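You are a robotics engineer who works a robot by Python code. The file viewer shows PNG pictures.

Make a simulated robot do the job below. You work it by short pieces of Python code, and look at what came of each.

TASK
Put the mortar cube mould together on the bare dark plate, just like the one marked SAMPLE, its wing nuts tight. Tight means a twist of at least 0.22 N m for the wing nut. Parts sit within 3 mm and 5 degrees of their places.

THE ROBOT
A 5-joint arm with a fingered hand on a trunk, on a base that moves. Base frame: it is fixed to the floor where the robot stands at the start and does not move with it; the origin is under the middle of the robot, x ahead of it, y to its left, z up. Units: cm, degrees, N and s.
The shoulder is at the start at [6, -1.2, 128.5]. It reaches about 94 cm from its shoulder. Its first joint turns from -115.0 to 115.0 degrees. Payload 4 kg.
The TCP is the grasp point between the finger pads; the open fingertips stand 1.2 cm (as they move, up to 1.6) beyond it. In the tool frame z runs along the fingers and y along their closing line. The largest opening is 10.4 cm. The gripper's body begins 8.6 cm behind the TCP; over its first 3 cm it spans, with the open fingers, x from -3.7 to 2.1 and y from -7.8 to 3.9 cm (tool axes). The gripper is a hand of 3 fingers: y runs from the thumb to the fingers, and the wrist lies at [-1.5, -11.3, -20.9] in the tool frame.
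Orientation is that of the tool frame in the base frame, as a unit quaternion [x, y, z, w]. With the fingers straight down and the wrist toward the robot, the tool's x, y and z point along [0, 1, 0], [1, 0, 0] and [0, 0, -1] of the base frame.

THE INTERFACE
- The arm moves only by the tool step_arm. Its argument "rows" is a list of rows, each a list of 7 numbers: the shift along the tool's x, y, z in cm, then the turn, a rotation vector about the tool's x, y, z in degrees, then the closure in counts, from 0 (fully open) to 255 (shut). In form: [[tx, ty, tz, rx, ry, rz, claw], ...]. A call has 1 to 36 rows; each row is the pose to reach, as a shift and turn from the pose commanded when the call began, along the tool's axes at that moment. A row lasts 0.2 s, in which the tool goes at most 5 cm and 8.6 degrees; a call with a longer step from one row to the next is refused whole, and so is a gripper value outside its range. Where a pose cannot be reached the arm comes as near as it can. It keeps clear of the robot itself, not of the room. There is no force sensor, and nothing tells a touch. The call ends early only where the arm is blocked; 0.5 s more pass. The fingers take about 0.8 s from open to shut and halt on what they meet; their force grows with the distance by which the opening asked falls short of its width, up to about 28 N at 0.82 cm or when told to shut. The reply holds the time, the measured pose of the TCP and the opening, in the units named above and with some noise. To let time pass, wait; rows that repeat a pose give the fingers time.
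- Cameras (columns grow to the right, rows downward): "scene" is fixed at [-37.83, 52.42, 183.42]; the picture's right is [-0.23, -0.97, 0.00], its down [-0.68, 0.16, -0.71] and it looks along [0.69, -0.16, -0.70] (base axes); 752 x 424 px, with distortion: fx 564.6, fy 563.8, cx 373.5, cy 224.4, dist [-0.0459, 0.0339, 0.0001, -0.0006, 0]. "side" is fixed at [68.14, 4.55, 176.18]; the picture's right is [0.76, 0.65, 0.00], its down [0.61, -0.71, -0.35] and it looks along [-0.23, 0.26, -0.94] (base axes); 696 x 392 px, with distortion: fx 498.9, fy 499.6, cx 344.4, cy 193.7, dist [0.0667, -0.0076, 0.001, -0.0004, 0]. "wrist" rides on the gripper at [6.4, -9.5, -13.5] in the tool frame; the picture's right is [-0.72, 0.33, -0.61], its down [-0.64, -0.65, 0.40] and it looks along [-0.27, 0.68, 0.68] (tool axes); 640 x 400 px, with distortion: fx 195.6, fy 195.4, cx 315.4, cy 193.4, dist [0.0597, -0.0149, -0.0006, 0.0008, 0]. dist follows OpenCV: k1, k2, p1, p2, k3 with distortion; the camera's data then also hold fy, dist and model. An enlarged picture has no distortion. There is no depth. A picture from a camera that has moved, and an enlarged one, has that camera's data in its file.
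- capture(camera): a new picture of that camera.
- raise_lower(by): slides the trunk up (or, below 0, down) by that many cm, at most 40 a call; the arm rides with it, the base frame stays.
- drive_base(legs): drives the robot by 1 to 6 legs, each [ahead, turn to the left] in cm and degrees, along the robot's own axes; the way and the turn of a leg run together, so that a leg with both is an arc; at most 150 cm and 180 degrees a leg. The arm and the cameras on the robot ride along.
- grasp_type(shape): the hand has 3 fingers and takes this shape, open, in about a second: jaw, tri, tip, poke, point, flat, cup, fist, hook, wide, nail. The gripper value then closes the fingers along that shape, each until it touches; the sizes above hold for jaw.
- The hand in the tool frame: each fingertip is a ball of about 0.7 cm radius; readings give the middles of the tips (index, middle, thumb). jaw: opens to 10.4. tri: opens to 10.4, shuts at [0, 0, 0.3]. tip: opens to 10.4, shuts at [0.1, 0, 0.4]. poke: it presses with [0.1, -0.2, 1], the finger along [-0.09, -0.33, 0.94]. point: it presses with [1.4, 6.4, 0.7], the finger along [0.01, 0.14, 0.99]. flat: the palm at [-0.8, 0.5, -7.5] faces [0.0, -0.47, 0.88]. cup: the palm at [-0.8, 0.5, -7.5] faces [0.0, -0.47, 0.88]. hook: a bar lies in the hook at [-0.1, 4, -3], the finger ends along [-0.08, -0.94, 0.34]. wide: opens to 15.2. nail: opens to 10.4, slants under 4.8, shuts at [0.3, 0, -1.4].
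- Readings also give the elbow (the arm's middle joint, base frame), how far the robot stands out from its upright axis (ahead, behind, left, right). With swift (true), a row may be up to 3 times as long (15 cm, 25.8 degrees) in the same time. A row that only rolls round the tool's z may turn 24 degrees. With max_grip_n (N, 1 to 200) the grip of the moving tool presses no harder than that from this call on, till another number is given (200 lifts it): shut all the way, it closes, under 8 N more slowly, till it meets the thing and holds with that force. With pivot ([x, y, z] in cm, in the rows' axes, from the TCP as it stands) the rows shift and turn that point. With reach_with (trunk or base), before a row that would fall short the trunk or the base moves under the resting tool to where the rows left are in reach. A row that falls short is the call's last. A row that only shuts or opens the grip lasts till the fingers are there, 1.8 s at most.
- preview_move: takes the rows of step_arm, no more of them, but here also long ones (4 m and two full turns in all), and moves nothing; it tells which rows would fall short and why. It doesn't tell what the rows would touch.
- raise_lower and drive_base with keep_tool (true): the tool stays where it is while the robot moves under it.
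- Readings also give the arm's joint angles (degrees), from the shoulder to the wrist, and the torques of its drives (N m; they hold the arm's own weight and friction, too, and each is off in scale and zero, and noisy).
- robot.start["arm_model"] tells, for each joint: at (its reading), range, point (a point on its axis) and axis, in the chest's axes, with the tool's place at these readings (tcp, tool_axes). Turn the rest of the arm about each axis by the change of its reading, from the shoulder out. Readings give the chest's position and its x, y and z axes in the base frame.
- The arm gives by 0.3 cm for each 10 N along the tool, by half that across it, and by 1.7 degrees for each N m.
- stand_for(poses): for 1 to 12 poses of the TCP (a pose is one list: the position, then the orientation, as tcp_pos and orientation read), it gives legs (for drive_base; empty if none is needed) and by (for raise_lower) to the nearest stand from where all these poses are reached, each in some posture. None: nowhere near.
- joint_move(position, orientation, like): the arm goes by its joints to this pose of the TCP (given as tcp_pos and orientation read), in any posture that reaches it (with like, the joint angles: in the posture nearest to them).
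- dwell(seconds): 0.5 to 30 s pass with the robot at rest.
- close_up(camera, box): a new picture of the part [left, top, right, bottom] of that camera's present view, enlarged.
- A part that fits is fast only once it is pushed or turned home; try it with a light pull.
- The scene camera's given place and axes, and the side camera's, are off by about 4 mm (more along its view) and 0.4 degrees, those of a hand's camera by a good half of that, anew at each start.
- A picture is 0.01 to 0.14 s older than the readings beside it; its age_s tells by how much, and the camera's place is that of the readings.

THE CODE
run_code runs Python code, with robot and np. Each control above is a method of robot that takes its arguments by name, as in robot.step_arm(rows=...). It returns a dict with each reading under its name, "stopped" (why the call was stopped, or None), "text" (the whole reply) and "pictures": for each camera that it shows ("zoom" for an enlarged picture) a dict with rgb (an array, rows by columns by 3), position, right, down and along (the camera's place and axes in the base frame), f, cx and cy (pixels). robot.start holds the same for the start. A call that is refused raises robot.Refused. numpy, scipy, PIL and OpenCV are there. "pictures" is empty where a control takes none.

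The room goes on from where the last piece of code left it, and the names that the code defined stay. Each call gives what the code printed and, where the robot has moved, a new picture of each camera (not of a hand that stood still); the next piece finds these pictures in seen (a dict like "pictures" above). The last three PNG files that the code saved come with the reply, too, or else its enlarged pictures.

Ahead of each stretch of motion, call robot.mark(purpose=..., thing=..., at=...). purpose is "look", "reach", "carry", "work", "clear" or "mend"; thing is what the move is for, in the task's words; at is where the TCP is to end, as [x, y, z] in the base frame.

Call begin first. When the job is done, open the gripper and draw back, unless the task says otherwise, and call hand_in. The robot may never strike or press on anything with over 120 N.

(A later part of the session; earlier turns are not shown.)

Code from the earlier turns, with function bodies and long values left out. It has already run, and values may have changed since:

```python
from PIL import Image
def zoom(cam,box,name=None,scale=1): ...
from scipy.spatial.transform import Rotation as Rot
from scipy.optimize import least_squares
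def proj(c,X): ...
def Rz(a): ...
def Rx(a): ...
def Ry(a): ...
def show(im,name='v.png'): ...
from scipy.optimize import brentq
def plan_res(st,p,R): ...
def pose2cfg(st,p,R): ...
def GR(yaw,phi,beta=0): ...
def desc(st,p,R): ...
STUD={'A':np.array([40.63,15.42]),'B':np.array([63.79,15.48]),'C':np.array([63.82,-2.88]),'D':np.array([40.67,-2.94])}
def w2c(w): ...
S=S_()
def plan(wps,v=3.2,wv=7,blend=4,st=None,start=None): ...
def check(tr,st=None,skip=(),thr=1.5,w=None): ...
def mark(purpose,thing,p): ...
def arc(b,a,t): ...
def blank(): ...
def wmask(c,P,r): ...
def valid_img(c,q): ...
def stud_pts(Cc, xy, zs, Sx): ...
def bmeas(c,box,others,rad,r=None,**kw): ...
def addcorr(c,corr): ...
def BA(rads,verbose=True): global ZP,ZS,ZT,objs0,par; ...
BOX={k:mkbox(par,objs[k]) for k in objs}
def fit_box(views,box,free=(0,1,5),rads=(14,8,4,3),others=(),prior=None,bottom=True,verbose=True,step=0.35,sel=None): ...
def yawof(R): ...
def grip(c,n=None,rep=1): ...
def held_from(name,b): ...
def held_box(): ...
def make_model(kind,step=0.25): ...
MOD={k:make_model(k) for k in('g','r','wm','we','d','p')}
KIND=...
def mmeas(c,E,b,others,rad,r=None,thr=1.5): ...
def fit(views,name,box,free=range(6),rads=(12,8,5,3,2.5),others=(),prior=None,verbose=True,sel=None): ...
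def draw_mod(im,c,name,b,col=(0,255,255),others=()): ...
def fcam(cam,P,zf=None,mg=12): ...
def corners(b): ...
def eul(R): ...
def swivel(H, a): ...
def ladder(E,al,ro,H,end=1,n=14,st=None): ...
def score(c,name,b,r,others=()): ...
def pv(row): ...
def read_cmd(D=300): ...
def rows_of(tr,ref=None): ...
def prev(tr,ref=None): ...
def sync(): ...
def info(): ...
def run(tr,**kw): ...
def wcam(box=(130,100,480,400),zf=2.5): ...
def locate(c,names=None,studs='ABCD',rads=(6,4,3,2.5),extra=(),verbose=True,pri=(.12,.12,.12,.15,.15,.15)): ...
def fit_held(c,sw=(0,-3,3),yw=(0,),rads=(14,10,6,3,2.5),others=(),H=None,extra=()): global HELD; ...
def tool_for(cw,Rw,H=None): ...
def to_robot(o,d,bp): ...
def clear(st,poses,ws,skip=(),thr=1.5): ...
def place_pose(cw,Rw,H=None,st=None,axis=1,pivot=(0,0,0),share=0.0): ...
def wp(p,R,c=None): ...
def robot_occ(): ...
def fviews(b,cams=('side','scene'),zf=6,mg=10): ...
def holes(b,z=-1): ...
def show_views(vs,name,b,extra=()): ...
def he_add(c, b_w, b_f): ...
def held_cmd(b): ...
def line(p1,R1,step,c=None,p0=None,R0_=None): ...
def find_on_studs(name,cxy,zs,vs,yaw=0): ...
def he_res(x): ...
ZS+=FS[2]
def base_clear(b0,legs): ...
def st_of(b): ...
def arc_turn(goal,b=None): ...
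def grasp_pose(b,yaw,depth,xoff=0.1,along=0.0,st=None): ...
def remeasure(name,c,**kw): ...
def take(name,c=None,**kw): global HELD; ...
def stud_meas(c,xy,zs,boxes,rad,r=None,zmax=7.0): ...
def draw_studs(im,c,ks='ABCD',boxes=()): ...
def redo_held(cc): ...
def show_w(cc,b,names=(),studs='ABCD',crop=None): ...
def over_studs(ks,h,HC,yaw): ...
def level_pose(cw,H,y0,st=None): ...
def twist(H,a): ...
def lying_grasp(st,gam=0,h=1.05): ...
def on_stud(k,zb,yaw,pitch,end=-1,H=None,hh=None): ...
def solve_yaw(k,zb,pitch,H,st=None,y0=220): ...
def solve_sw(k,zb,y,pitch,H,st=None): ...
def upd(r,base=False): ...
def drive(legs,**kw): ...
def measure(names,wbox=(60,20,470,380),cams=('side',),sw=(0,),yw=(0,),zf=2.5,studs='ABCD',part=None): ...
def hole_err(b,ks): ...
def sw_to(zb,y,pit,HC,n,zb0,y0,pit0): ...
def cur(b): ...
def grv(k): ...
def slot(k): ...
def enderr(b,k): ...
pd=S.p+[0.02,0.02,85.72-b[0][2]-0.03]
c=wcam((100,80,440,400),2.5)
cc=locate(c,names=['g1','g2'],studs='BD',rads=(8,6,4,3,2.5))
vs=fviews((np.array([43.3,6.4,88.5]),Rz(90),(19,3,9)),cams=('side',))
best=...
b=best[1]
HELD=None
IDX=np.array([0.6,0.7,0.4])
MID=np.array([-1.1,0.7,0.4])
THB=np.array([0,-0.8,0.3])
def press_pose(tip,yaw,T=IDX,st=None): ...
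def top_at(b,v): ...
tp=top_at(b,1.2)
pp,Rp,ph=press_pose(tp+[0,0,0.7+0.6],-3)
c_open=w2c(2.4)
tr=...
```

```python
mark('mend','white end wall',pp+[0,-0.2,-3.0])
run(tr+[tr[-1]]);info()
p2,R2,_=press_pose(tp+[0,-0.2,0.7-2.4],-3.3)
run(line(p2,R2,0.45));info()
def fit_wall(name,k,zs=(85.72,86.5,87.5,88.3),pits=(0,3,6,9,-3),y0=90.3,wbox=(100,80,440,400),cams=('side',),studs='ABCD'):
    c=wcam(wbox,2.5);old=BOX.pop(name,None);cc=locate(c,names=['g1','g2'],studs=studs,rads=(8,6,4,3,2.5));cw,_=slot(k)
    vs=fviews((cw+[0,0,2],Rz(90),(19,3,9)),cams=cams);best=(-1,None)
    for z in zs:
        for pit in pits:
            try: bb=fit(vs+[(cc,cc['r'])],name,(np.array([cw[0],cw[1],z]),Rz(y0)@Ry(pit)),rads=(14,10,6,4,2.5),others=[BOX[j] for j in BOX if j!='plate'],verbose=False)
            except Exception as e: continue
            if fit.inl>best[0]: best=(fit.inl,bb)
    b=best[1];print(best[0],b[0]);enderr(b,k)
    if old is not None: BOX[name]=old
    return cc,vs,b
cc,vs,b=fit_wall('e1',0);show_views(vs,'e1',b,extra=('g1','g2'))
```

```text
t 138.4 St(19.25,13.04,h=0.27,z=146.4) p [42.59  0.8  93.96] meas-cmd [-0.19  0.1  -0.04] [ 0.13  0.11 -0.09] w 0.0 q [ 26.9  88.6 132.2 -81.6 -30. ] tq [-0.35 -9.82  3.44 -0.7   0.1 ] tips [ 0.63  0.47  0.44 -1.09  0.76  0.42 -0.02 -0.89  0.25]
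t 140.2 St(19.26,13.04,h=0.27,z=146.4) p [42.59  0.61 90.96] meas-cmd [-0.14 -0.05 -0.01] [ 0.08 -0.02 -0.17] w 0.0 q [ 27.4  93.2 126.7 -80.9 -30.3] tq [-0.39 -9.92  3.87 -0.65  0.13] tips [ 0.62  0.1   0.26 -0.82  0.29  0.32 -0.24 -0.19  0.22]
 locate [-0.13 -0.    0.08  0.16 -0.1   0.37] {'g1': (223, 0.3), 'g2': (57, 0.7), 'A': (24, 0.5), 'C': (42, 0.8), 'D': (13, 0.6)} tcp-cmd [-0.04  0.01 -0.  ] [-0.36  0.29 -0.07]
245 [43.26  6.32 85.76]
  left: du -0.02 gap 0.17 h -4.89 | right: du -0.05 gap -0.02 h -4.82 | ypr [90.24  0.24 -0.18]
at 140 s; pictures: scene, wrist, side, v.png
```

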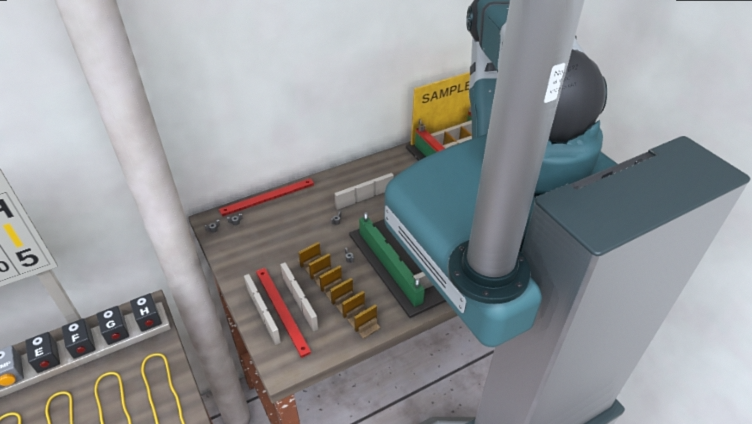

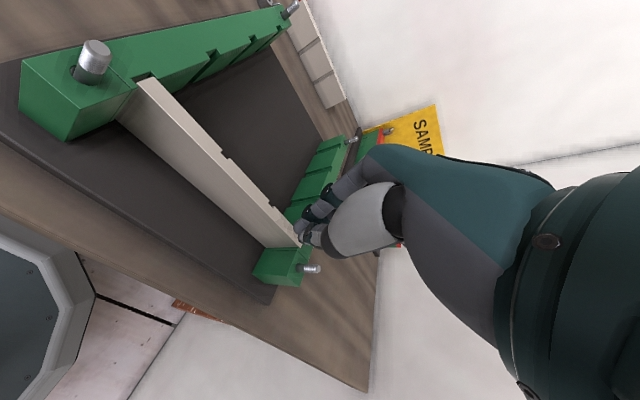

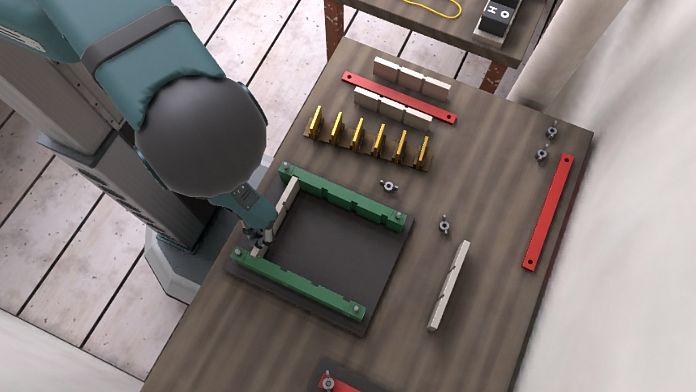

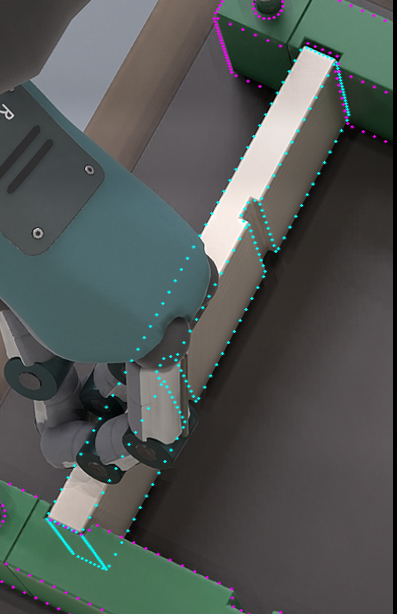

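```python
BOX['e1']=(np.array([b[0][0],b[0][1],85.72]),Rz(yawof(b[1])),b[2])
def regreen():
    for g in('g1','g2'):
        v_=fviews(BOX[g],cams=('side','scene') if g=='g2' else('side',))
        bb=fit(v_,g,BOX[g],free=(0,1,5),rads=(5,3,2.5),others=[BOX[k] for k in BOX if k not in(g,'plate')]);print(g,bb[0],eul(bb[1]))
        if fit.inl>100: BOX[g]=bb
regreen()
for k in range(4): L,R_=grv(k);print(k,slot(k),'span %.2f'%(L[1]-R_[1]))
BOX['e2']=(BOX['e2'][0],Rz(yawof(BOX['e2'][1])+180),BOX['e2'][2])
v_=fviews(BOX['e2']);bb=fit(v_,'e2',BOX['e2'],free=(0,1,5),rads=(5,3,2.5));print(bb[0],eul(bb[1]));BOX['e2']=bb;show_views(v_,'e2',bb)
cw,yw_=slot(3)
for yo in(0,2,4):
  for dep in(1.5,2.6):
    pg,Rg,ph=grasp_pose(BOX['e2'],yo,dep,0.15);Hh=('e2',Rg.T@(BOX['e2'][0]-pg),Rg.T@Rz(yo-2)@BOX['e2'][1],BOX['e2'][2])
    p,R,a=place_pose(cw+[0,0,5],Rz(yw_+180),Hh);print(yo,dep,'phi %.1f'%ph,desc(S.st,pg,Rg),'| pitch %.1f'%a,desc(S.st,p,R))
```

```text
fit g1 [ 0.02 -0.02 -0.01] sd [0.01 0.   0.02] n [192] med 0.22 inl 174
g1 [52.68 -2.78 85.72] [-179.9    0.     0. ]
 fit g2 [-0.01  0.05 -0.29] sd [0.   0.   0.02] n [202, 254] med 0.26 inl 429
g2 [52.54 15.7  85.72] [ 0.04 -0.08 -0.12]
0 (array([43.31,  6.45, 85.72]), np.float64(90.46841546167603)) span 17.19
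1 (array([49.51,  6.46, 85.72]), np.float64(90.46857191416653)) span 17.19
2 (array([55.71,  6.46, 85.72]), np.float64(90.46872848928138)) span 17.18
3 (array([61.91,  6.47, 85.72]), np.float64(90.4688851871648)) span 17.17
 fit e2 [ 0.    0.   -0.01] sd [0.   0.01 0.03] n [198, 157] med 0.18 inl 343
[77.45  8.93 84.52] [-89.97   0.     0.  ]
0 1.5 phi 3.8 al 37 ro -6 q [  5.  95.  69. -21.  -6.] wrist [ 66.1   9.  106.7] wrad 47.0 err 0.00 | pitch -5.1 al 38 ro -15 q [  9.  80. 110. -48. -15.] wrist [ 50.6   8.  112.9] wrad 31.7 err 0.00
0 2.6 phi 3.8 al 37 ro -6 q [  5.  97.  66. -20.  -6.] wrist [ 66.1   9.  105.6] wrad 47.0 err 0.00 | pitch -5.2 al 38 ro -15 q [ 10.  82. 108. -48. -15.] wrist [ 50.6   7.9 111.8] wrad 31.7 err 0.00
2 1.5 phi 5.2 al 37 ro -9 q [  5.  95.  69. -21.  -9.] wrist [ 66.1   9.1 106.7] wrad 47.0 err 0.00 | pitch -3.7 al 38 ro -15 q [  9.  80. 110. -48. -15.] wrist [ 50.5   8.  112.9] wrad 31.7 err 0.00
2 2.6 phi 5.2 al 37 ro -9 q [  5.  97.  66. -21.  -9.] wrist [ 66.1   9.1 105.6] wrad 47.0 err 0.00 | pitch -3.8 al 38 ro -15 q [ 10.  82. 108. -48. -15.] wrist [ 50.5   7.9 111.8] wrad 31.7 err 0.00
4 1.5 phi 6.6 al 37 ro -11 q [  5.  95.  69. -21. -11.] wrist [ 66.1   9.2 106.7] wrad 46.9 err 0.00 | pitch -2.3 al 38 ro -15 q [  9.  80. 110. -48. -15.] wrist [ 50.5   8.  112.9] wrad 31.7 err 0.00
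4 2.6 phi 6.6 al 37 ro -11 q [  5.  97.  66. -21. -11.] wrist [ 66.1   9.2 105.6] wrad 46.9 err 0.00 | pitch -2.4 al 38 ro -15 q [ 10.  82. 108. -48. -15.] wrist [ 50.5   7.9 111.8] wrad 31.7 err 0.00
at 140 s; pictures: v.png
```

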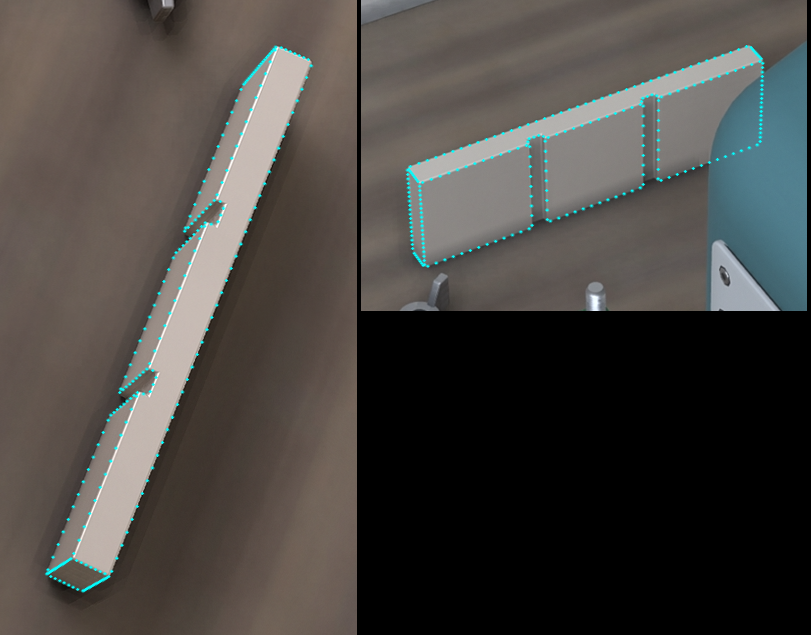

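```python
pg,Rg,ph=grasp_pose(BOX['e2'],5,2.0,0.15)
mark('reach','white end wall',pg)
ph_=pg+[0,0,4.2]
tr=plan([wp(S.p+[2,1,1.5],S.R,235),wp(pg+[-5,-0.5,7.0],Rg,w2c(3.0)),wp(ph_,Rg)],v=3.6,blend=3)
if check(tr,thr=1.5):
    run(tr);info()
    c=wcam((130,60,430,380),2.5);cc=locate(c,names=['g1','g2','e2'],studs='BC');print(cc['tp']-S.p)
    im=cc['rgb'].copy();draw_mod(im,cc,'e2',BOX['e2']);show(im)
```

```text
13 rows q [  5.  80.  76. -80. -29.] [ 26.  92. 128. -22. -12.] OK {}
t 143.3 St(19.25,13.05,h=0.27,z=146.4) p [77.43  9.11 89.45] meas-cmd [-0.02  0.04 -0.06] [-0.1   0.01 -0.02] w 3.1 q [  4.9  88.6  76.  -22.3 -12.1] tq [ -0.85 -14.76  -4.1   -0.75   0.2 ] tips [ 0.61  2.23  0.32 -1.08  2.14  0.41  0.03 -2.28  0.27]
 locate [0.05 0.15 0.04 0.04 0.14 0.16] {'e2': (146, 0.1)} tcp-cmd [ 0.09 -0.11  0.03] [-0.03  0.11  0.11]
[ 0.09 -0.11  0.03]
at 143 s; pictures: scene, wrist, side, v.png
```

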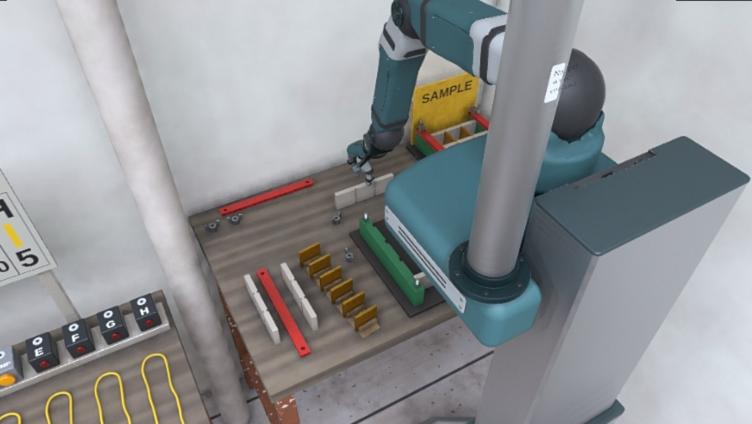

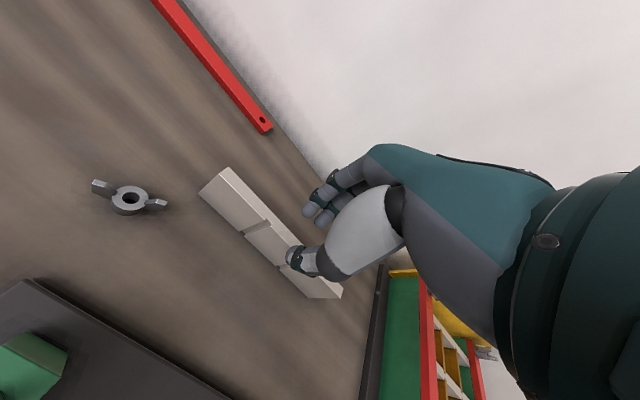

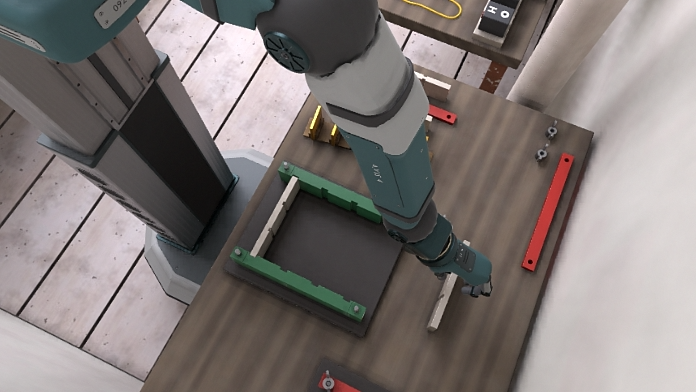

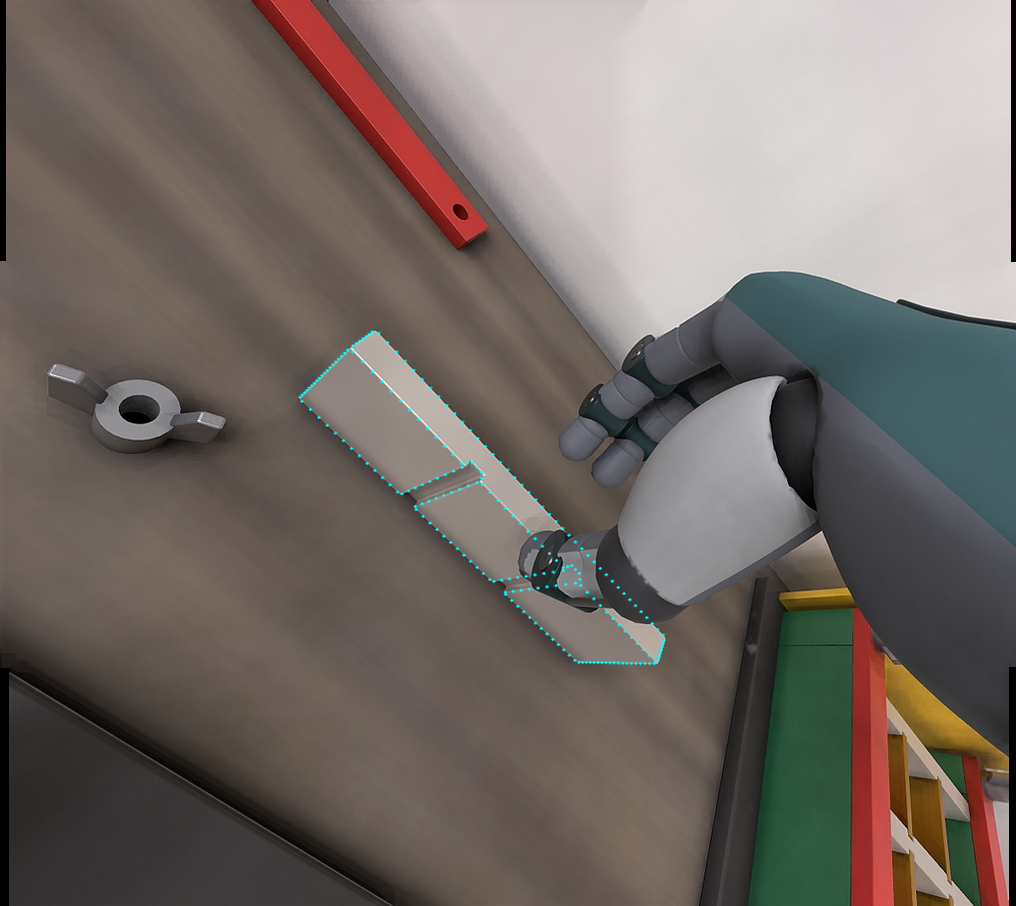

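```python
run(line(pg+[-0.05,0.05,0],Rg,1.4));grip(w2c(0.2));info()
take('e2');mark('carry','white end wall',[61.9,6.6,86.4])
run(line(S.p+[0,0,0.8],S.R,0.4)+line(S.p+[0,0,3.0],S.R,1.1,p0=S.p+[0,0,0.8]));info()
c=wcam((130,80,430,380),2.5);b=fit_held(c,sw=(0,-3,3),yw=(0,-3,-6,3))
vs=fviews(b);b=fit(vs+[(c,c['r'])],'e2',b,rads=(6,4,3,2.5));print(b[0],eul(b[1]));H=held_cmd(b)
show_views(vs,'e2',b)
cw,yw_=slot(3);p,R,a=place_pose(cw+[0,0,5.4],Rz(yw_+180),H);print(a,desc(S.st,p,R))
```

```text
t 146.2 St(19.24,13.06,h=0.27,z=146.4) p [77.38  9.16 85.25] meas-cmd [-0.03  0.02 -0.1 ] [-0.05 -0.07 -0.02] w 0.74 q [  4.8  96.1  67.7 -21.5 -12. ] tq [ -0.08 -15.05  -4.79  -0.77   0.08] tips [ 0.86  0.71  0.3  -0.95  0.98  0.4  -0.21 -1.26  0.22]
t 147.6 St(19.29,13.05,h=0.28,z=146.4) p [77.38  9.16 88.25] meas-cmd [0.13 0.08 0.14] [-0.04 -0.07 -0.02] w 0.64 q [  4.7  90.4  74.3 -22.4 -12. ] tq [ -0.27 -15.76  -5.35  -0.86   0.12] tips [ 0.49  0.88  0.47 -1.06  0.83  0.41  0.06 -1.3   0.36]
 fit e2 [ 0.    0.   -0.   -0.01  0.02 -0.01] sd [0.01 0.01 0.02 0.12 0.14 0.09] n [151] med 0.10 inl 150
  held: pos [77.27  9.08 87.6 ] ypr [-91.97  -0.87  -1.1 ] in tool [-0.08 -0.15  0.81] slip [ 1.53 -0.75  1.89]
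 fit e2 [ 0.08 -0.11 -0.09 -0.02  0.23  0.03] sd [0.   0.01 0.01 0.07 0.08 0.03] n [157, 174, 103] med 0.24 inl 398
[77.34  8.96 87.51] [-91.94  -0.9   -1.33]
-6.303841985906265 al 39 ro -20 q [  9.  81. 110. -50. -20.] wrist [ 50.    8.4 112.4] wrad 31.1 err 0.00
at 148 s; pictures: scene, wrist, side, v.png
```

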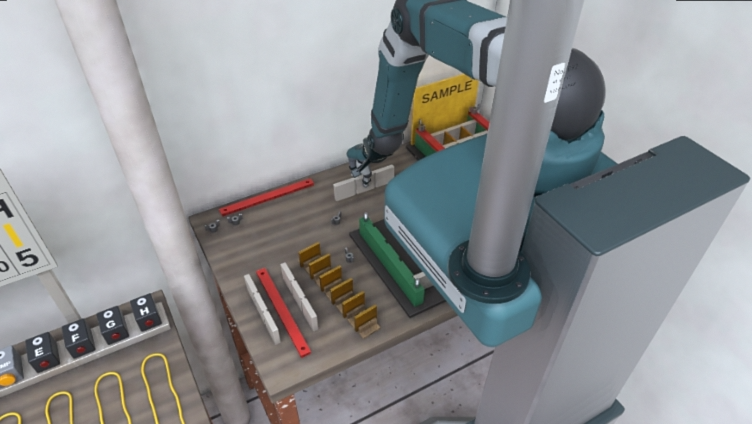

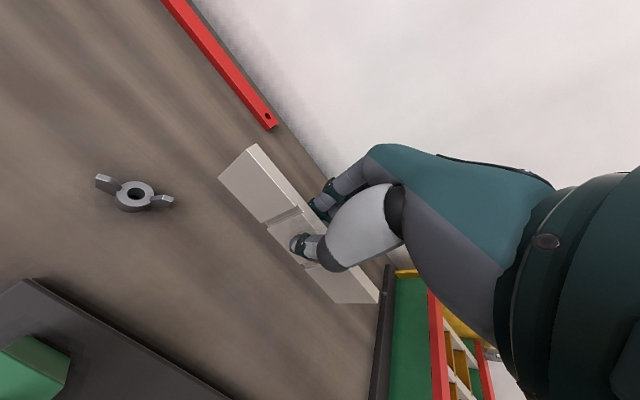

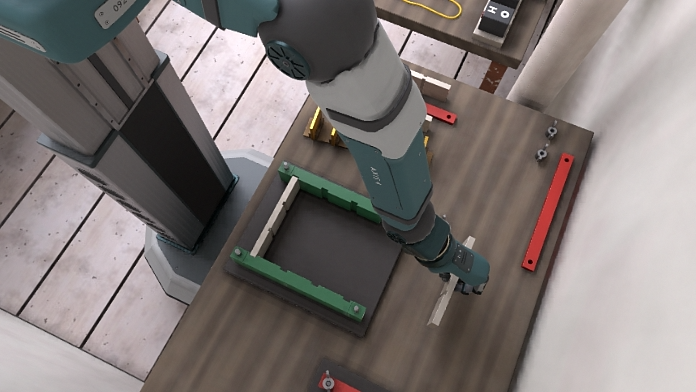

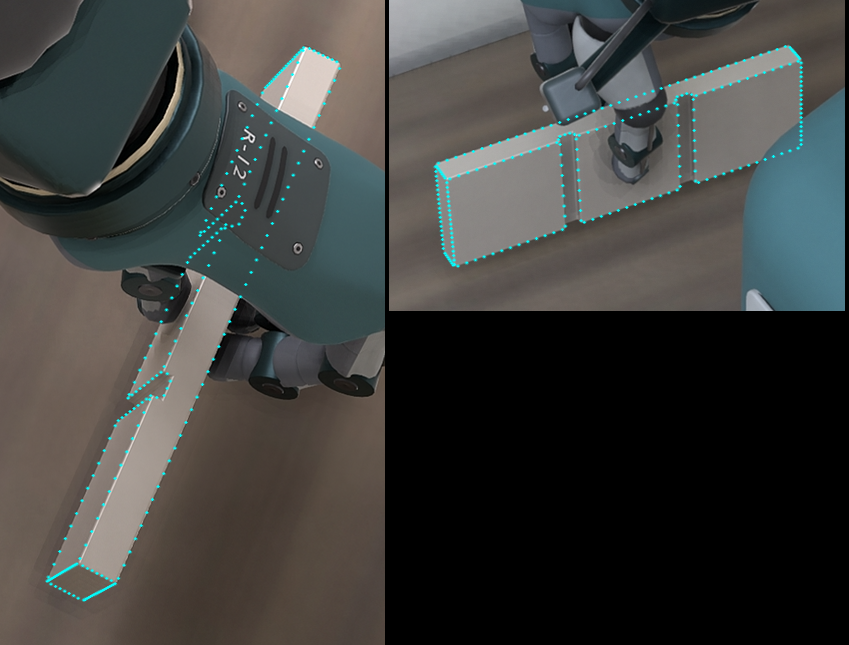

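```python
def pose_end(E,yaw,H,end,pitch=None,roll=0.0,st=None):
    # bottom corner 'end' (+1: part's +x) at E; pitch as the arm's plane forces it
    pv=np.array([end*H[3][0]/2,0,-H[3][2]/2]);Rw=Rz(yaw)@Rx(roll)
    def f(a):
        M=Rz(yaw)@Ry(a)@Rx(roll);return tool_for(np.array(E)-M@pv,M,H)
    a=brentq(lambda a:plan_res(st or S.st,*f(a)),-25,25);return(*f(a),a)
L,R_=grv(3);EL=np.array([L[0],L[1]-0.15,88.17+0.6])
p,R,a=pose_end(EL,yw_+180-1.0,H,-1);print(p,a)
tr=plan([wp(S.p+[-1,0,5.0],S.R),wp(p+[7,0,3.4],R),wp(p+[0,0,3.2],R),wp(p,R)],v=3.0,blend=1.8)
ok=check(tr,thr=1.0)
if ok:
    run(tr);info()
    cc,vs,b=measure(['g1','g2','e1'],wbox=(100,80,440,400),cams=('side','scene'),sw=(0,-2,2),yw=(0,-3,3));enderr(b,3);H=held_cmd(b)
    show_w(cc,b,['g1','g2']);Image.open('v.png').save('w.png');show_views(vs,'e2',b,extra=('g1','g2'))
```

```text
[61.78  6.97 92.72] -5.359114998058891
10 rows q [  5.  74.  76. -50. -19.] [  9.  89. 115. -23. -12.] OK {'held-g2': (0.54, 9)}
t 150.1 St(19.29,13.05,h=0.28,z=146.4) p [61.78  6.97 92.72] meas-cmd [-0.11  0.06  0.14] [ 0.16  0.09 -0.06] w 0.66 q [  8.8  79.4 111.5 -50.3 -18.9] tq [ -0.48 -13.84  -0.67  -0.9    0.18] tips [ 0.49  0.88  0.47 -1.06  0.83  0.41  0.05 -1.28  0.16]
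 fit e2 [-0.   -0.    0.    0.01 -0.02  0.02] sd [0.01 0.01 0.02 0.12 0.15 0.1 ] n [136] med 0.10 inl 137
  held: pos [61.67  6.83 92.12] ypr [-89.65  -4.58  -0.8 ] in tool [-0.1  -0.16  0.8 ] slip [ 0.62  0.8  -1.13]
 locate [ 0.03  0.06  0.16  0.14 -0.02  0.34] {'g1': (87, 0.4), 'g2': (62, 0.2), 'B': (13, 0.2), 'C': (8, 0.8)} tcp-cmd [ 0.08 -0.02  0.1 ] [-0.24  0.17  0.  ]
  wrist: [61.74  6.67 92.05] [-89.54  -4.9   -1.  ]
 fit e2 [-0.03 -0.01  0.03  0.32 -0.16  0.26] sd [0.01 0.01 0.01 0.08 0.13 0.06] n [24, 45, 140] med 0.24 inl 193
  joint: [61.71  6.66 92.08] [-89.29  -4.58  -0.84]
  left: du -0.27 gap 0.16 h 0.80 | right: du -0.20 gap 0.14 h 2.15 | ypr [-89.29  -4.58  -0.84]
at 150 s; pictures: scene, wrist, side, w.png, v.png
```

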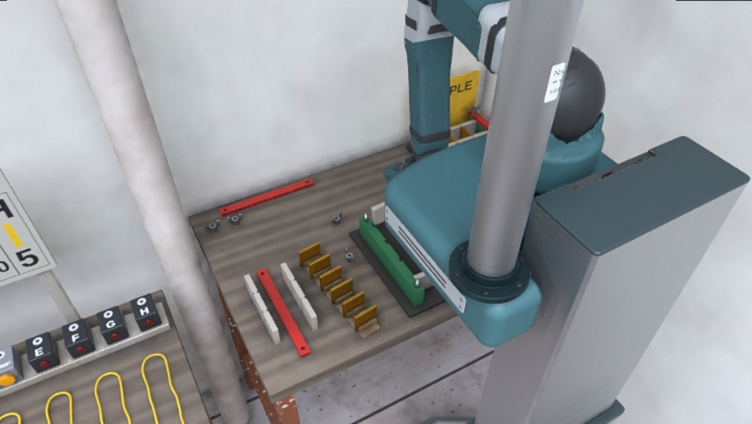

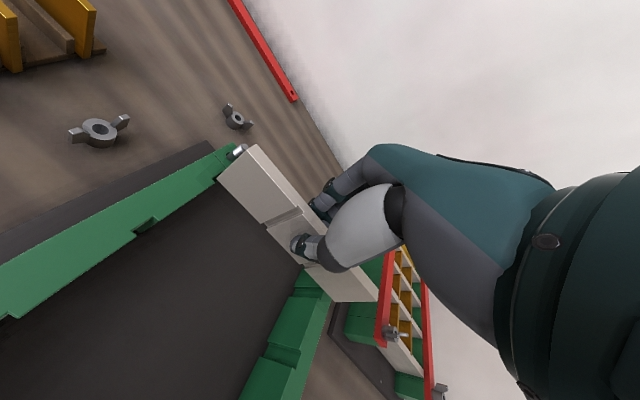

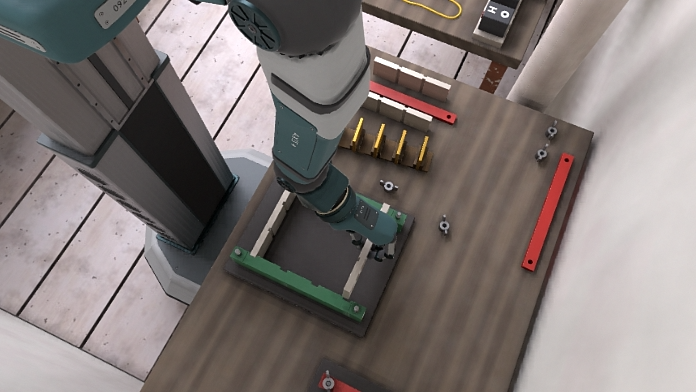

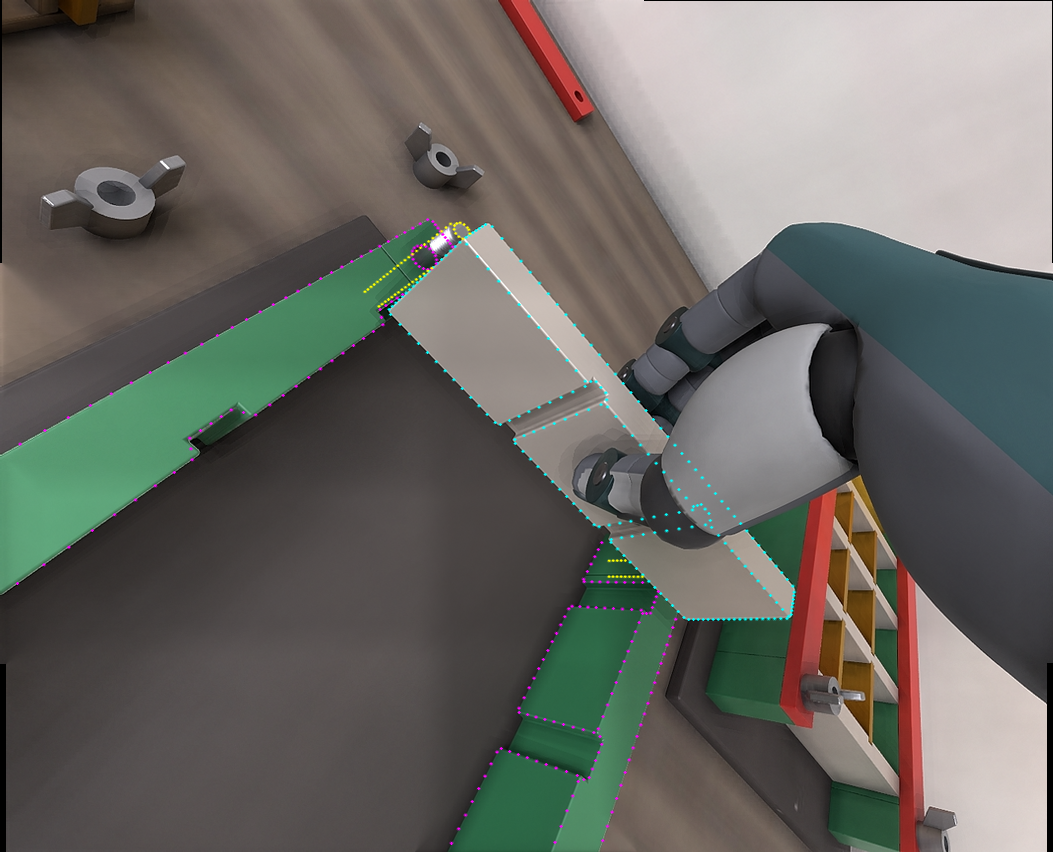

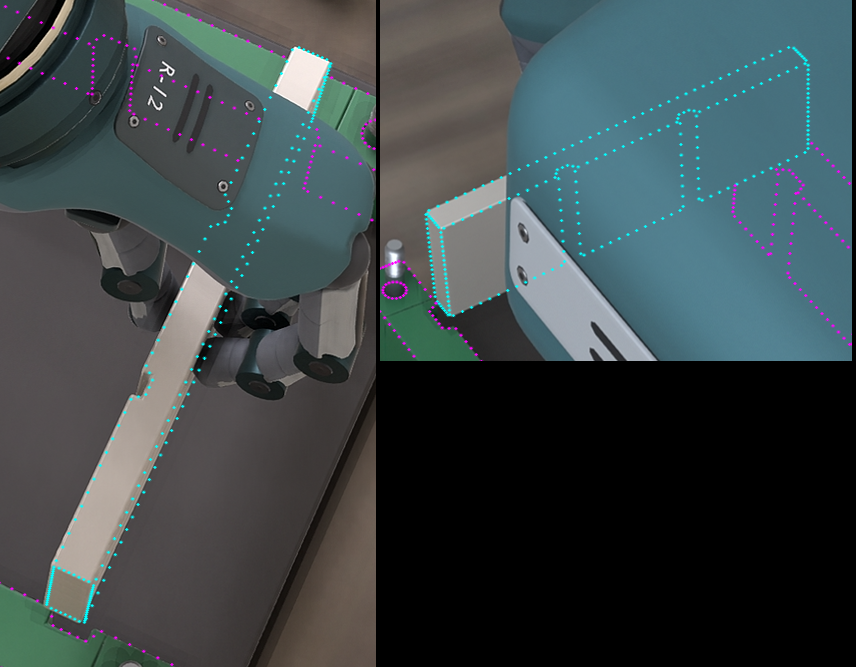

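```python
def joint(c,vs,name,b,names,studs='ABCD',rads=(12,8,5,3,2.5),pri=(.12,.12,.12,.15,.15,.15),x0=None,verbose=True,wfix=1.0):
    E0,d=MOD[KIND[name]];x=np.zeros(12)
    if x0 is not None: x[6:]=x0
    mk=lambda x:(b[0]+x[:3],Rot.from_rotvec(np.radians(x[3:6])).as_matrix()@b[1],d)
    oth=[BOX[j] for j in BOX if j not in('plate',name)]
    for rad in rads:
        bb=mk(x);cc=addcorr(c,x[6:]);hb=[(bb[0],bb[1],np.array(d)+0.2)];M=[]
        for v,_ in vs:
            E,m,n=mmeas(v,E0,bb,oth,rad,S.r if False else None)
            if len(E)>3: M.append(('part',v,E,m,n))
        E,m,n=mmeas(cc,E0,bb,oth,min(rad,6),c['r']);M.append(('part',None,E,m,n))
        for k in names:
            E,m,n=mmeas(cc,MOD[KIND[k]][0],BOX[k],[BOX[j] for j in BOX if j not in(k,name)]+hb,min(rad,8),c['r'])
            if len(E)>3: M.append((k,None,BOX[k][0]+E[:,:3]@BOX[k][1].T,m,n))
        for k in studs:
            Sx,m,n=stud_meas(cc,STUD[k],ZS,oth+hb,min(rad,8),c['r'])
            if len(Sx)>3: M.append((k,None,stud_pts(cc['C'],STUD[k],ZS,Sx),m,n))
        def parts(x):
            bb=mk(x);cc=addcorr(c,x[6:]);return [((proj(v or cc,bb[0]+E[:,:3]@bb[1].T if k=='part' else E)-m)*n).sum(1) for k,v,E,m,n in M]
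        sol=least_squares(lambda x:np.concatenate(parts(x)+[x[:6]/np.array([1,1,1,4,4,4]),0.7*x[6:]/np.array(pri)]),x,loss='cauchy',f_scale=max(0.5,rad/4));x=sol.x
    cc=addcorr(c,x[6:]);dR=cc['R'].T@c['R'];cc['tR']=dR@c['tR'];cc['tp']=cc['C']+dR@(c['tp']-c['C'])
    joint.inl=int(sum((np.abs(r)<1).sum() for r in parts(x)));joint.x=x
    if verbose: print(' joint',x.round(2),[(m_[0],len(r),round(float(np.median(np.abs(r))),1)) for m_,r in zip(M,parts(x))],'inl',joint.inl)
    return cc,mk(x)
def meas2(names,wbox=(100,80,440,400),cams=('side','scene'),sw=(0,-2,2),yw=(0,-2,2),studs='ABCD',zf=2.5):
    global HELD
    c=wcam(wbox,zf);b0=fit_held(c,sw=sw,yw=yw);cc=locate(c,names=names,studs=studs,rads=(8,6,4,3,2.5),verbose=False);b0=redo_held(cc)
    vs=fviews(b0,cams=cams);c2,b=joint(cc,vs,HELD[0],b0,names,studs);print('  wrist only',b0[0],eul(b0[1]),'| joint',b[0],eul(b[1]))
    return c2,vs,b
c2,b2=joint(cc,vs,'e2',b,['g1','g2','e1']);print(b2[0]);enderr(b2,3);show_views(vs,'e2',b2,extra=('g1','g2'))
```

```text
 joint [-0.06 -0.02  0.03  0.07 -0.01 -0.17  0.07  0.14 -0.11 -0.27  0.09 -0.25] [('part', 76, 0.4), ('part', 57, 0.1), ('part', 150, 0.1), ('g1', 79, 0.2), ('g2', 65, 0.4), ('B', 23, 0.3), ('C', 10, 0.1)] inl 419
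[61.65  6.63 92.11]
  left: du -0.30 gap 0.18 h 0.84 | right: du -0.29 gap 0.12 h 2.17 | ypr [-89.47  -4.51  -0.82]
at 150 s; pictures: v.png
```

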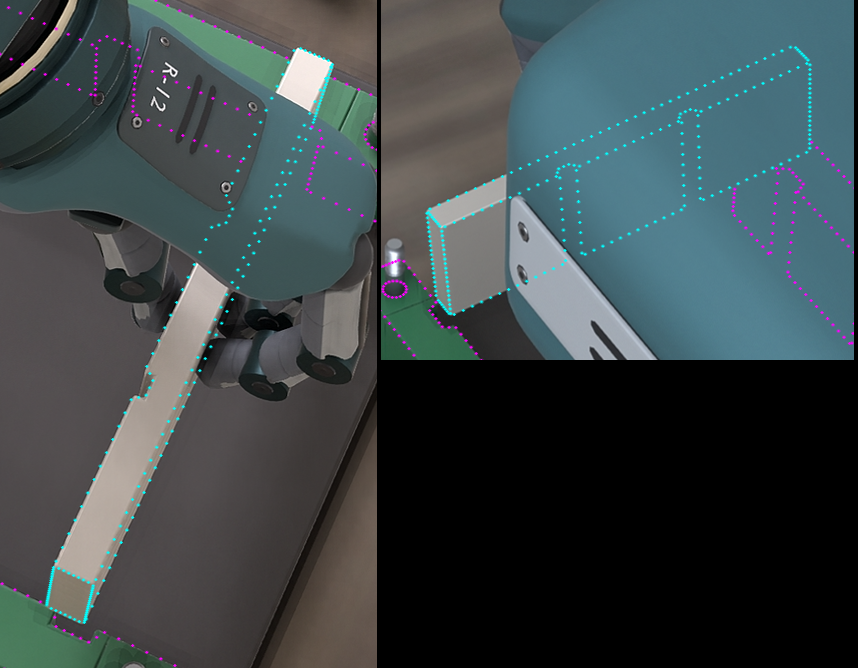

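```python
b=b2;H=held_cmd(b)
p,R,a=pose_end([L[0],L[1]-0.17,88.17+0.3],yw_+180-0.3,H,-1);print(p,a)
run(line(p,R,0.35)+line(p+[0,0,-0.9],R,0.25,p0=p,R0_=R));info()
cc,vs,b=meas2(['g1','g2']);enderr(b,3);show_views(vs,'e2',b,extra=('g1','g2'))
```

```text
[61.99  6.96 92.16] -4.382530725190302
t 151.6 St(19.29,13.04,h=0.27,z=146.4) p [61.99  6.96 91.26] meas-cmd [ 0.18 -0.08  0.2 ] [ 0.06  0.13 -0.1 ] w 0.69 q [  8.8  82.  108.9 -51.  -18.6] tq [ -1.44 -12.    -0.19  -0.42   0.22] tips [ 0.59  0.88  0.25 -1.14  0.88  0.39 -0.11 -1.31  0.23]
 fit e2 [ 0.    0.    0.    0.01 -0.01  0.03] sd [0.02 0.01 0.03 0.18 0.18 0.15] n [114] med 0.15 inl 116
  held: pos [62.01  6.7  90.75] ypr [-85.12  -1.19  -0.12] in tool [-0.15 -0.14  0.76] slip [-1.2   3.44 -4.59]
 joint [-0.08 -0.06  0.04  0.3  -0.15 -0.    0.05  0.13 -0.1  -0.22  0.06 -0.23] [('part', 75, 0.2), ('part', 54, 0.4), ('part', 120, 0.1), ('g1', 76, 0.3), ('g2', 64, 0.4), ('B', 44, 0.3), ('C', 10, 0.0)] inl 381
  wrist only [62.13  6.55 90.74] [-84.98  -1.45  -0.32] | joint [62.04  6.49 90.78] [-84.99  -1.17  -0.15]
  left: du -0.54 gap 0.19 h -0.01 | right: du 0.80 gap 0.12 h 0.33 | ypr [-84.99  -1.17  -0.15]
at 152 s; pictures: scene, wrist, side, v.png
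```

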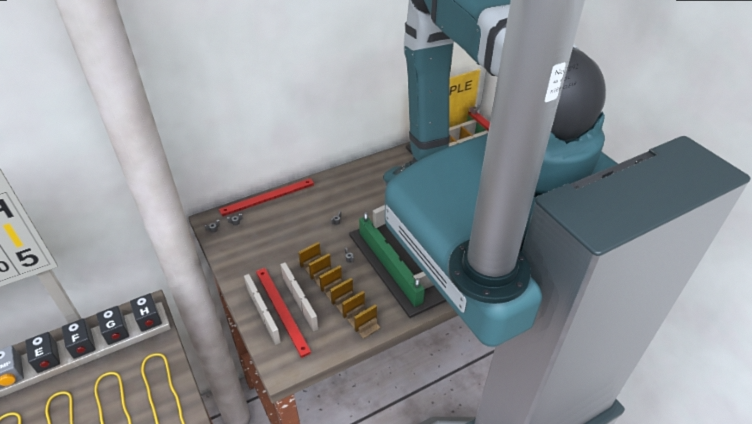

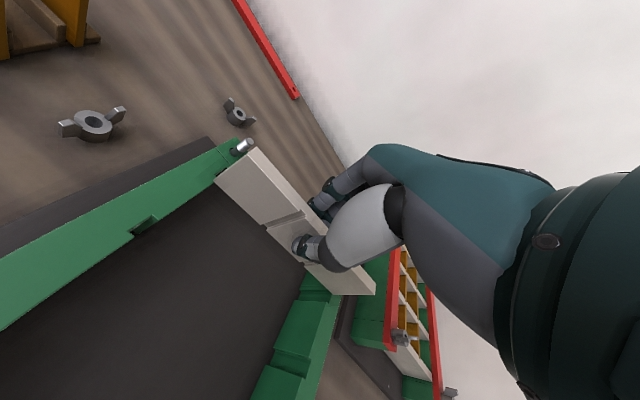

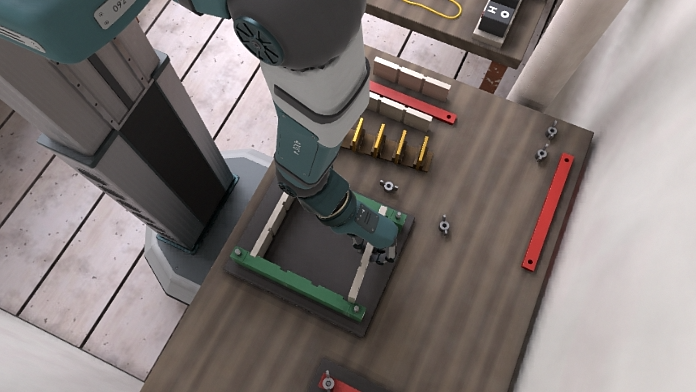

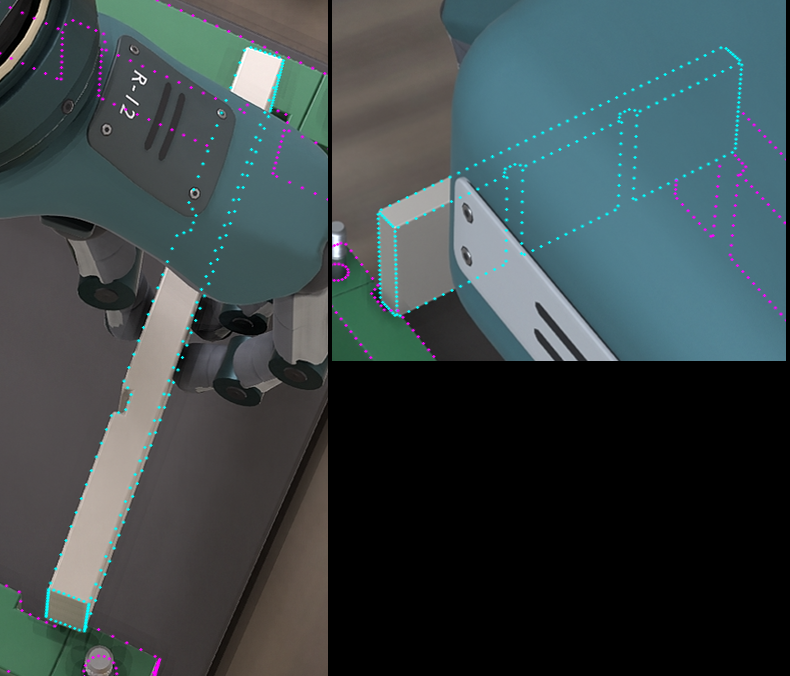

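```python
H=(HELD[0],S.mR.T@(b[0]-cc['tp']),S.R.T@b[1],b[2]);Hc=held_cmd(b)
H=(H[0],Hc[1]-S.R.T@np.array([0.05,0,0.1]),Hc[2],H[3])
p,R,a=place_pose(cw+[0,0,5.35],Rz(yw_+180),H);print(p,a)
run(line(S.p+[0,0,0.3],S.R,0.4)+line(p,R,0.4,p0=S.p+[0,0,0.3]));info()
cc,vs,b=meas2(['g1','g2']);enderr(b,3);show_views(vs,'e2',b,extra=('g1','g2'))
```

```text
[61.95  6.91 91.69] 2.227984421796297
t 152.7 St(19.29,13.03,h=0.28,z=146.3) p [61.95  6.91 91.69] meas-cmd [-0.05 -0.01  0.11] [ 0.06  0.03 -0.06] w 0.7 q [  9.4  81.5 109.5 -50.6 -13.4] tq [ -0.67 -12.76  -1.19  -1.04   0.19] tips [ 0.63  0.73  0.42 -0.99  0.91  0.47 -0.11 -1.31  0.23]
 fit e2 [ 0.    0.   -0.    0.01  0.    0.02] sd [0.01 0.01 0.02 0.13 0.15 0.11] n [127] med 0.07 inl 127
  held: pos [61.88  6.61 90.92] ypr [-86.67  -2.58  -0.96] in tool [-0.19 -0.13  0.78] slip [ 0.66 -4.7  -3.25]
 joint [-0.08 -0.03  0.05  0.13 -0.09 -0.09  0.07  0.14 -0.09 -0.29  0.09 -0.2 ] [('part', 60, 0.2), ('part', 50, 0.3), ('part', 115, 0.1), ('g1', 75, 0.3), ('g2', 57, 0.5), ('B', 37, 0.5)] inl 354
  wrist only [61.94  6.57 90.95] [-86.52  -2.85  -1.09] | joint [61.87  6.54 91.  ] [-86.61  -2.73  -0.99]
  left: du -0.51 gap 0.20 h -0.01 | right: du 0.35 gap 0.09 h 0.79 | ypr [-86.61  -2.73  -0.99]
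at 153 s; pictures: scene, wrist, side, v.png
```

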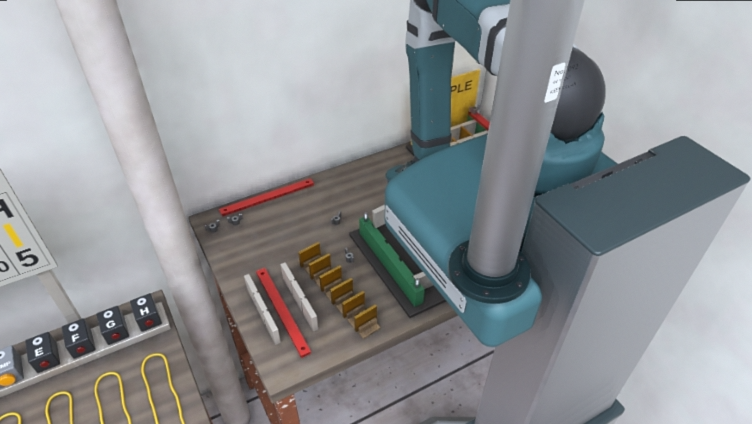

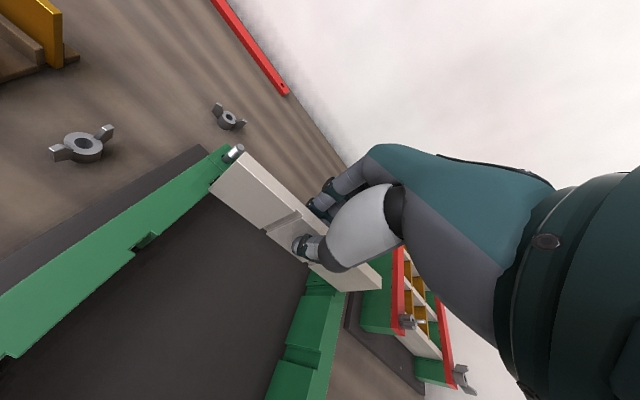

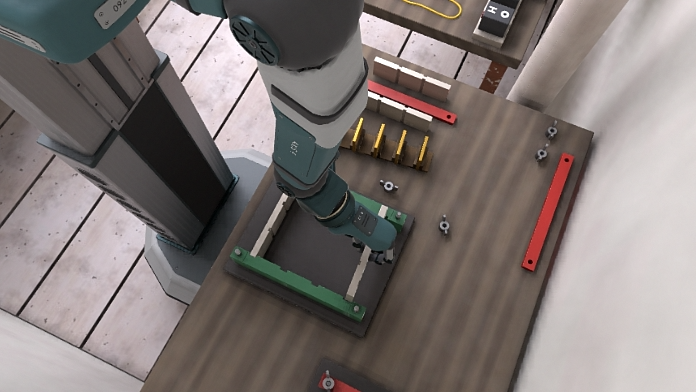

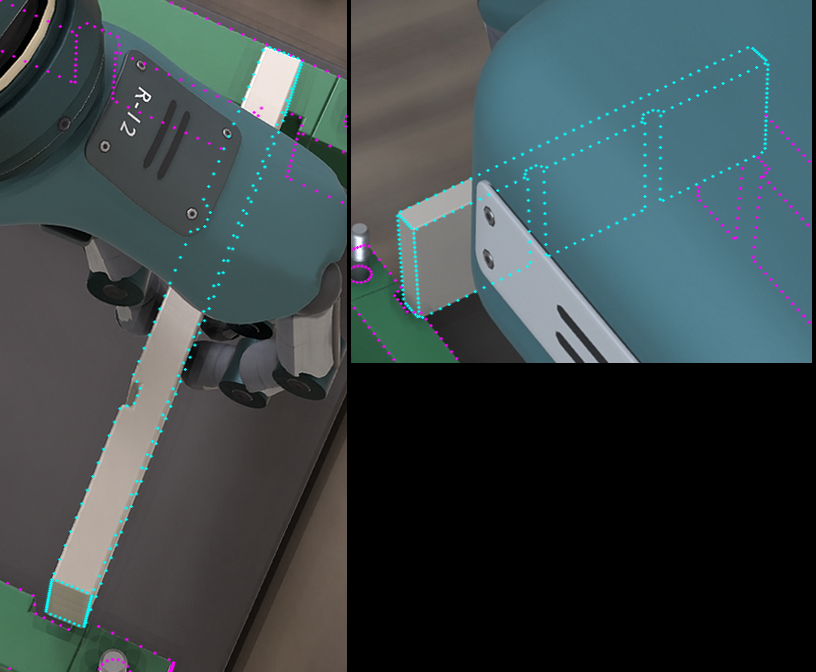

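```python
H=held_cmd(b)
p,R,a=place_pose(cw+[0,0,5.85],Rz(yw_+180+1.5),H);print(p,a)
run(line(p,R,0.35));info()
cc,vs,b=meas2(['g1','g2']);enderr(b,3);blank()
```

```text
[61.99  6.83 92.26] -1.9394998702310424
t 153.6 St(19.31,13.00,h=0.28,z=146.4) p [61.99  6.83 92.26] meas-cmd [ 0.11 -0.12 -0.  ] [-0.02  0.14 -0.  ] w 0.71 q [  9.6  80.9 110.4 -51.7 -11.9] tq [ -0.61 -13.4   -1.28  -0.91   0.2 ] tips [ 0.63  0.73  0.42 -0.99  0.91  0.47 -0.11 -1.31  0.23]
 fit e2 [ 0.    0.   -0.    0.01 -0.   -0.  ] sd [0.01 0.01 0.02 0.13 0.15 0.11] n [123] med 0.08 inl 124
  held: pos [61.88  6.58 91.48] ypr [-89.66  -0.37   0.47] in tool [-0.13 -0.13  0.79] slip [-0.32  1.36  1.61]
 joint [-0.09 -0.04  0.05  0.19 -0.2  -0.05  0.08  0.18 -0.1  -0.4   0.1  -0.24] [('part', 112, 0.1), ('part', 69, 0.3), ('part', 122, 0.1), ('g1', 80, 0.3), ('g2', 58, 0.5), ('B', 45, 0.3), ('C', 5, 0.0)] inl 439
  wrist only [62.02  6.52 91.45] [-89.47  -0.69   0.37] | joint [61.93  6.48 91.5 ] [-89.52  -0.5    0.58]
  left: du 0.04 gap 0.13 h 0.81 | right: du 0.04 gap 0.11 h 0.96 | ypr [-89.52  -0.5    0.58]
at 154 s; pictures: scene, wrist, side
```

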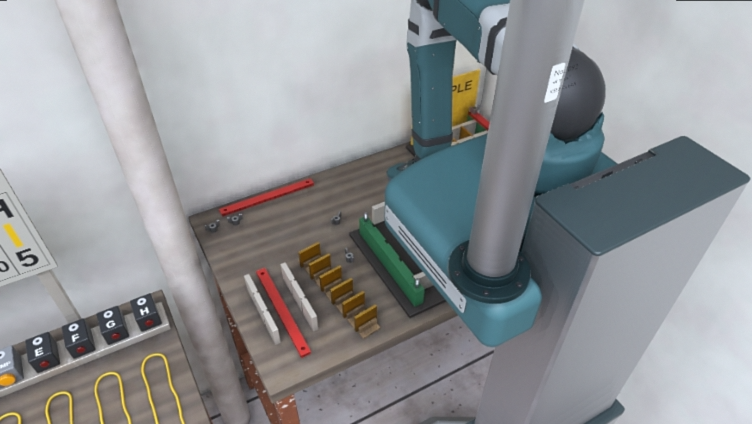

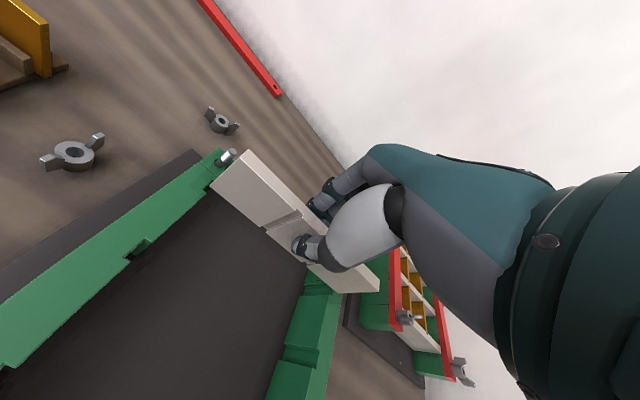

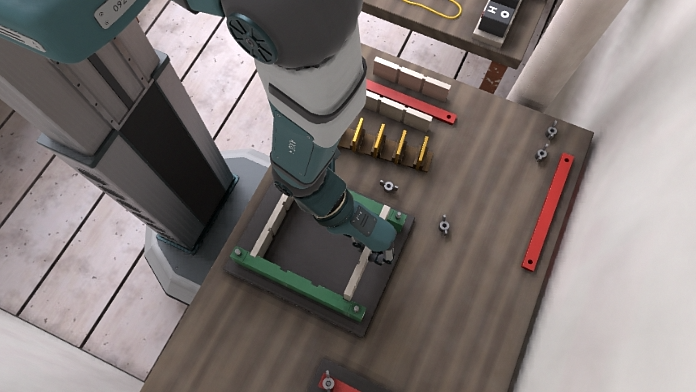

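```python
run(line(S.p+[-0.02,0,-1.4],S.R,0.35));info()
cc,vs,b=meas2(['g1','g2']);enderr(b,3);blank()
```

```text
t 155.1 St(19.33,12.97,h=0.28,z=146.4) p [61.97  6.83 90.86] meas-cmd [ 0.16 -0.05  0.05] [-0.04  0.15  0.08] w 0.71 q [  9.4  83.2 108.1 -51.6 -11.8] tq [ -1.05 -13.06  -1.31  -0.98   0.27] tips [ 0.63  0.73  0.42 -0.99  0.91  0.47 -0.03 -1.31  0.3 ]
 fit e2 [0.   0.   0.   0.01 0.01 0.02] sd [0.01 0.01 0.02 0.13 0.16 0.11] n [123] med 0.08 inl 126
  held: pos [61.9   6.71 90.17] ypr [-90.05   0.76   0.28] in tool [-0.1  -0.15  0.79] slip [0.22 1.21 0.53]
 joint [-0.09 -0.02  0.05  0.17 -0.38  0.    0.02  0.14 -0.09 -0.33 -0.03 -0.18] [('part', 113, 0.2), ('part', 48, 0.5), ('part', 122, 0.1), ('g1', 73, 0.4), ('g2', 54, 0.4), ('B', 25, 0.3)] inl 385
  wrist only [62.02  6.66 90.13] [-89.95   0.63   0.2 ] | joint [61.93  6.64 90.18] [-89.94   0.8    0.58]
  left: du 0.11 gap -0.08 h -0.32 | right: du -0.01 gap 0.33 h -0.55 | ypr [-89.94   0.8    0.58]
at 155 s; pictures: scene, wrist, side
```

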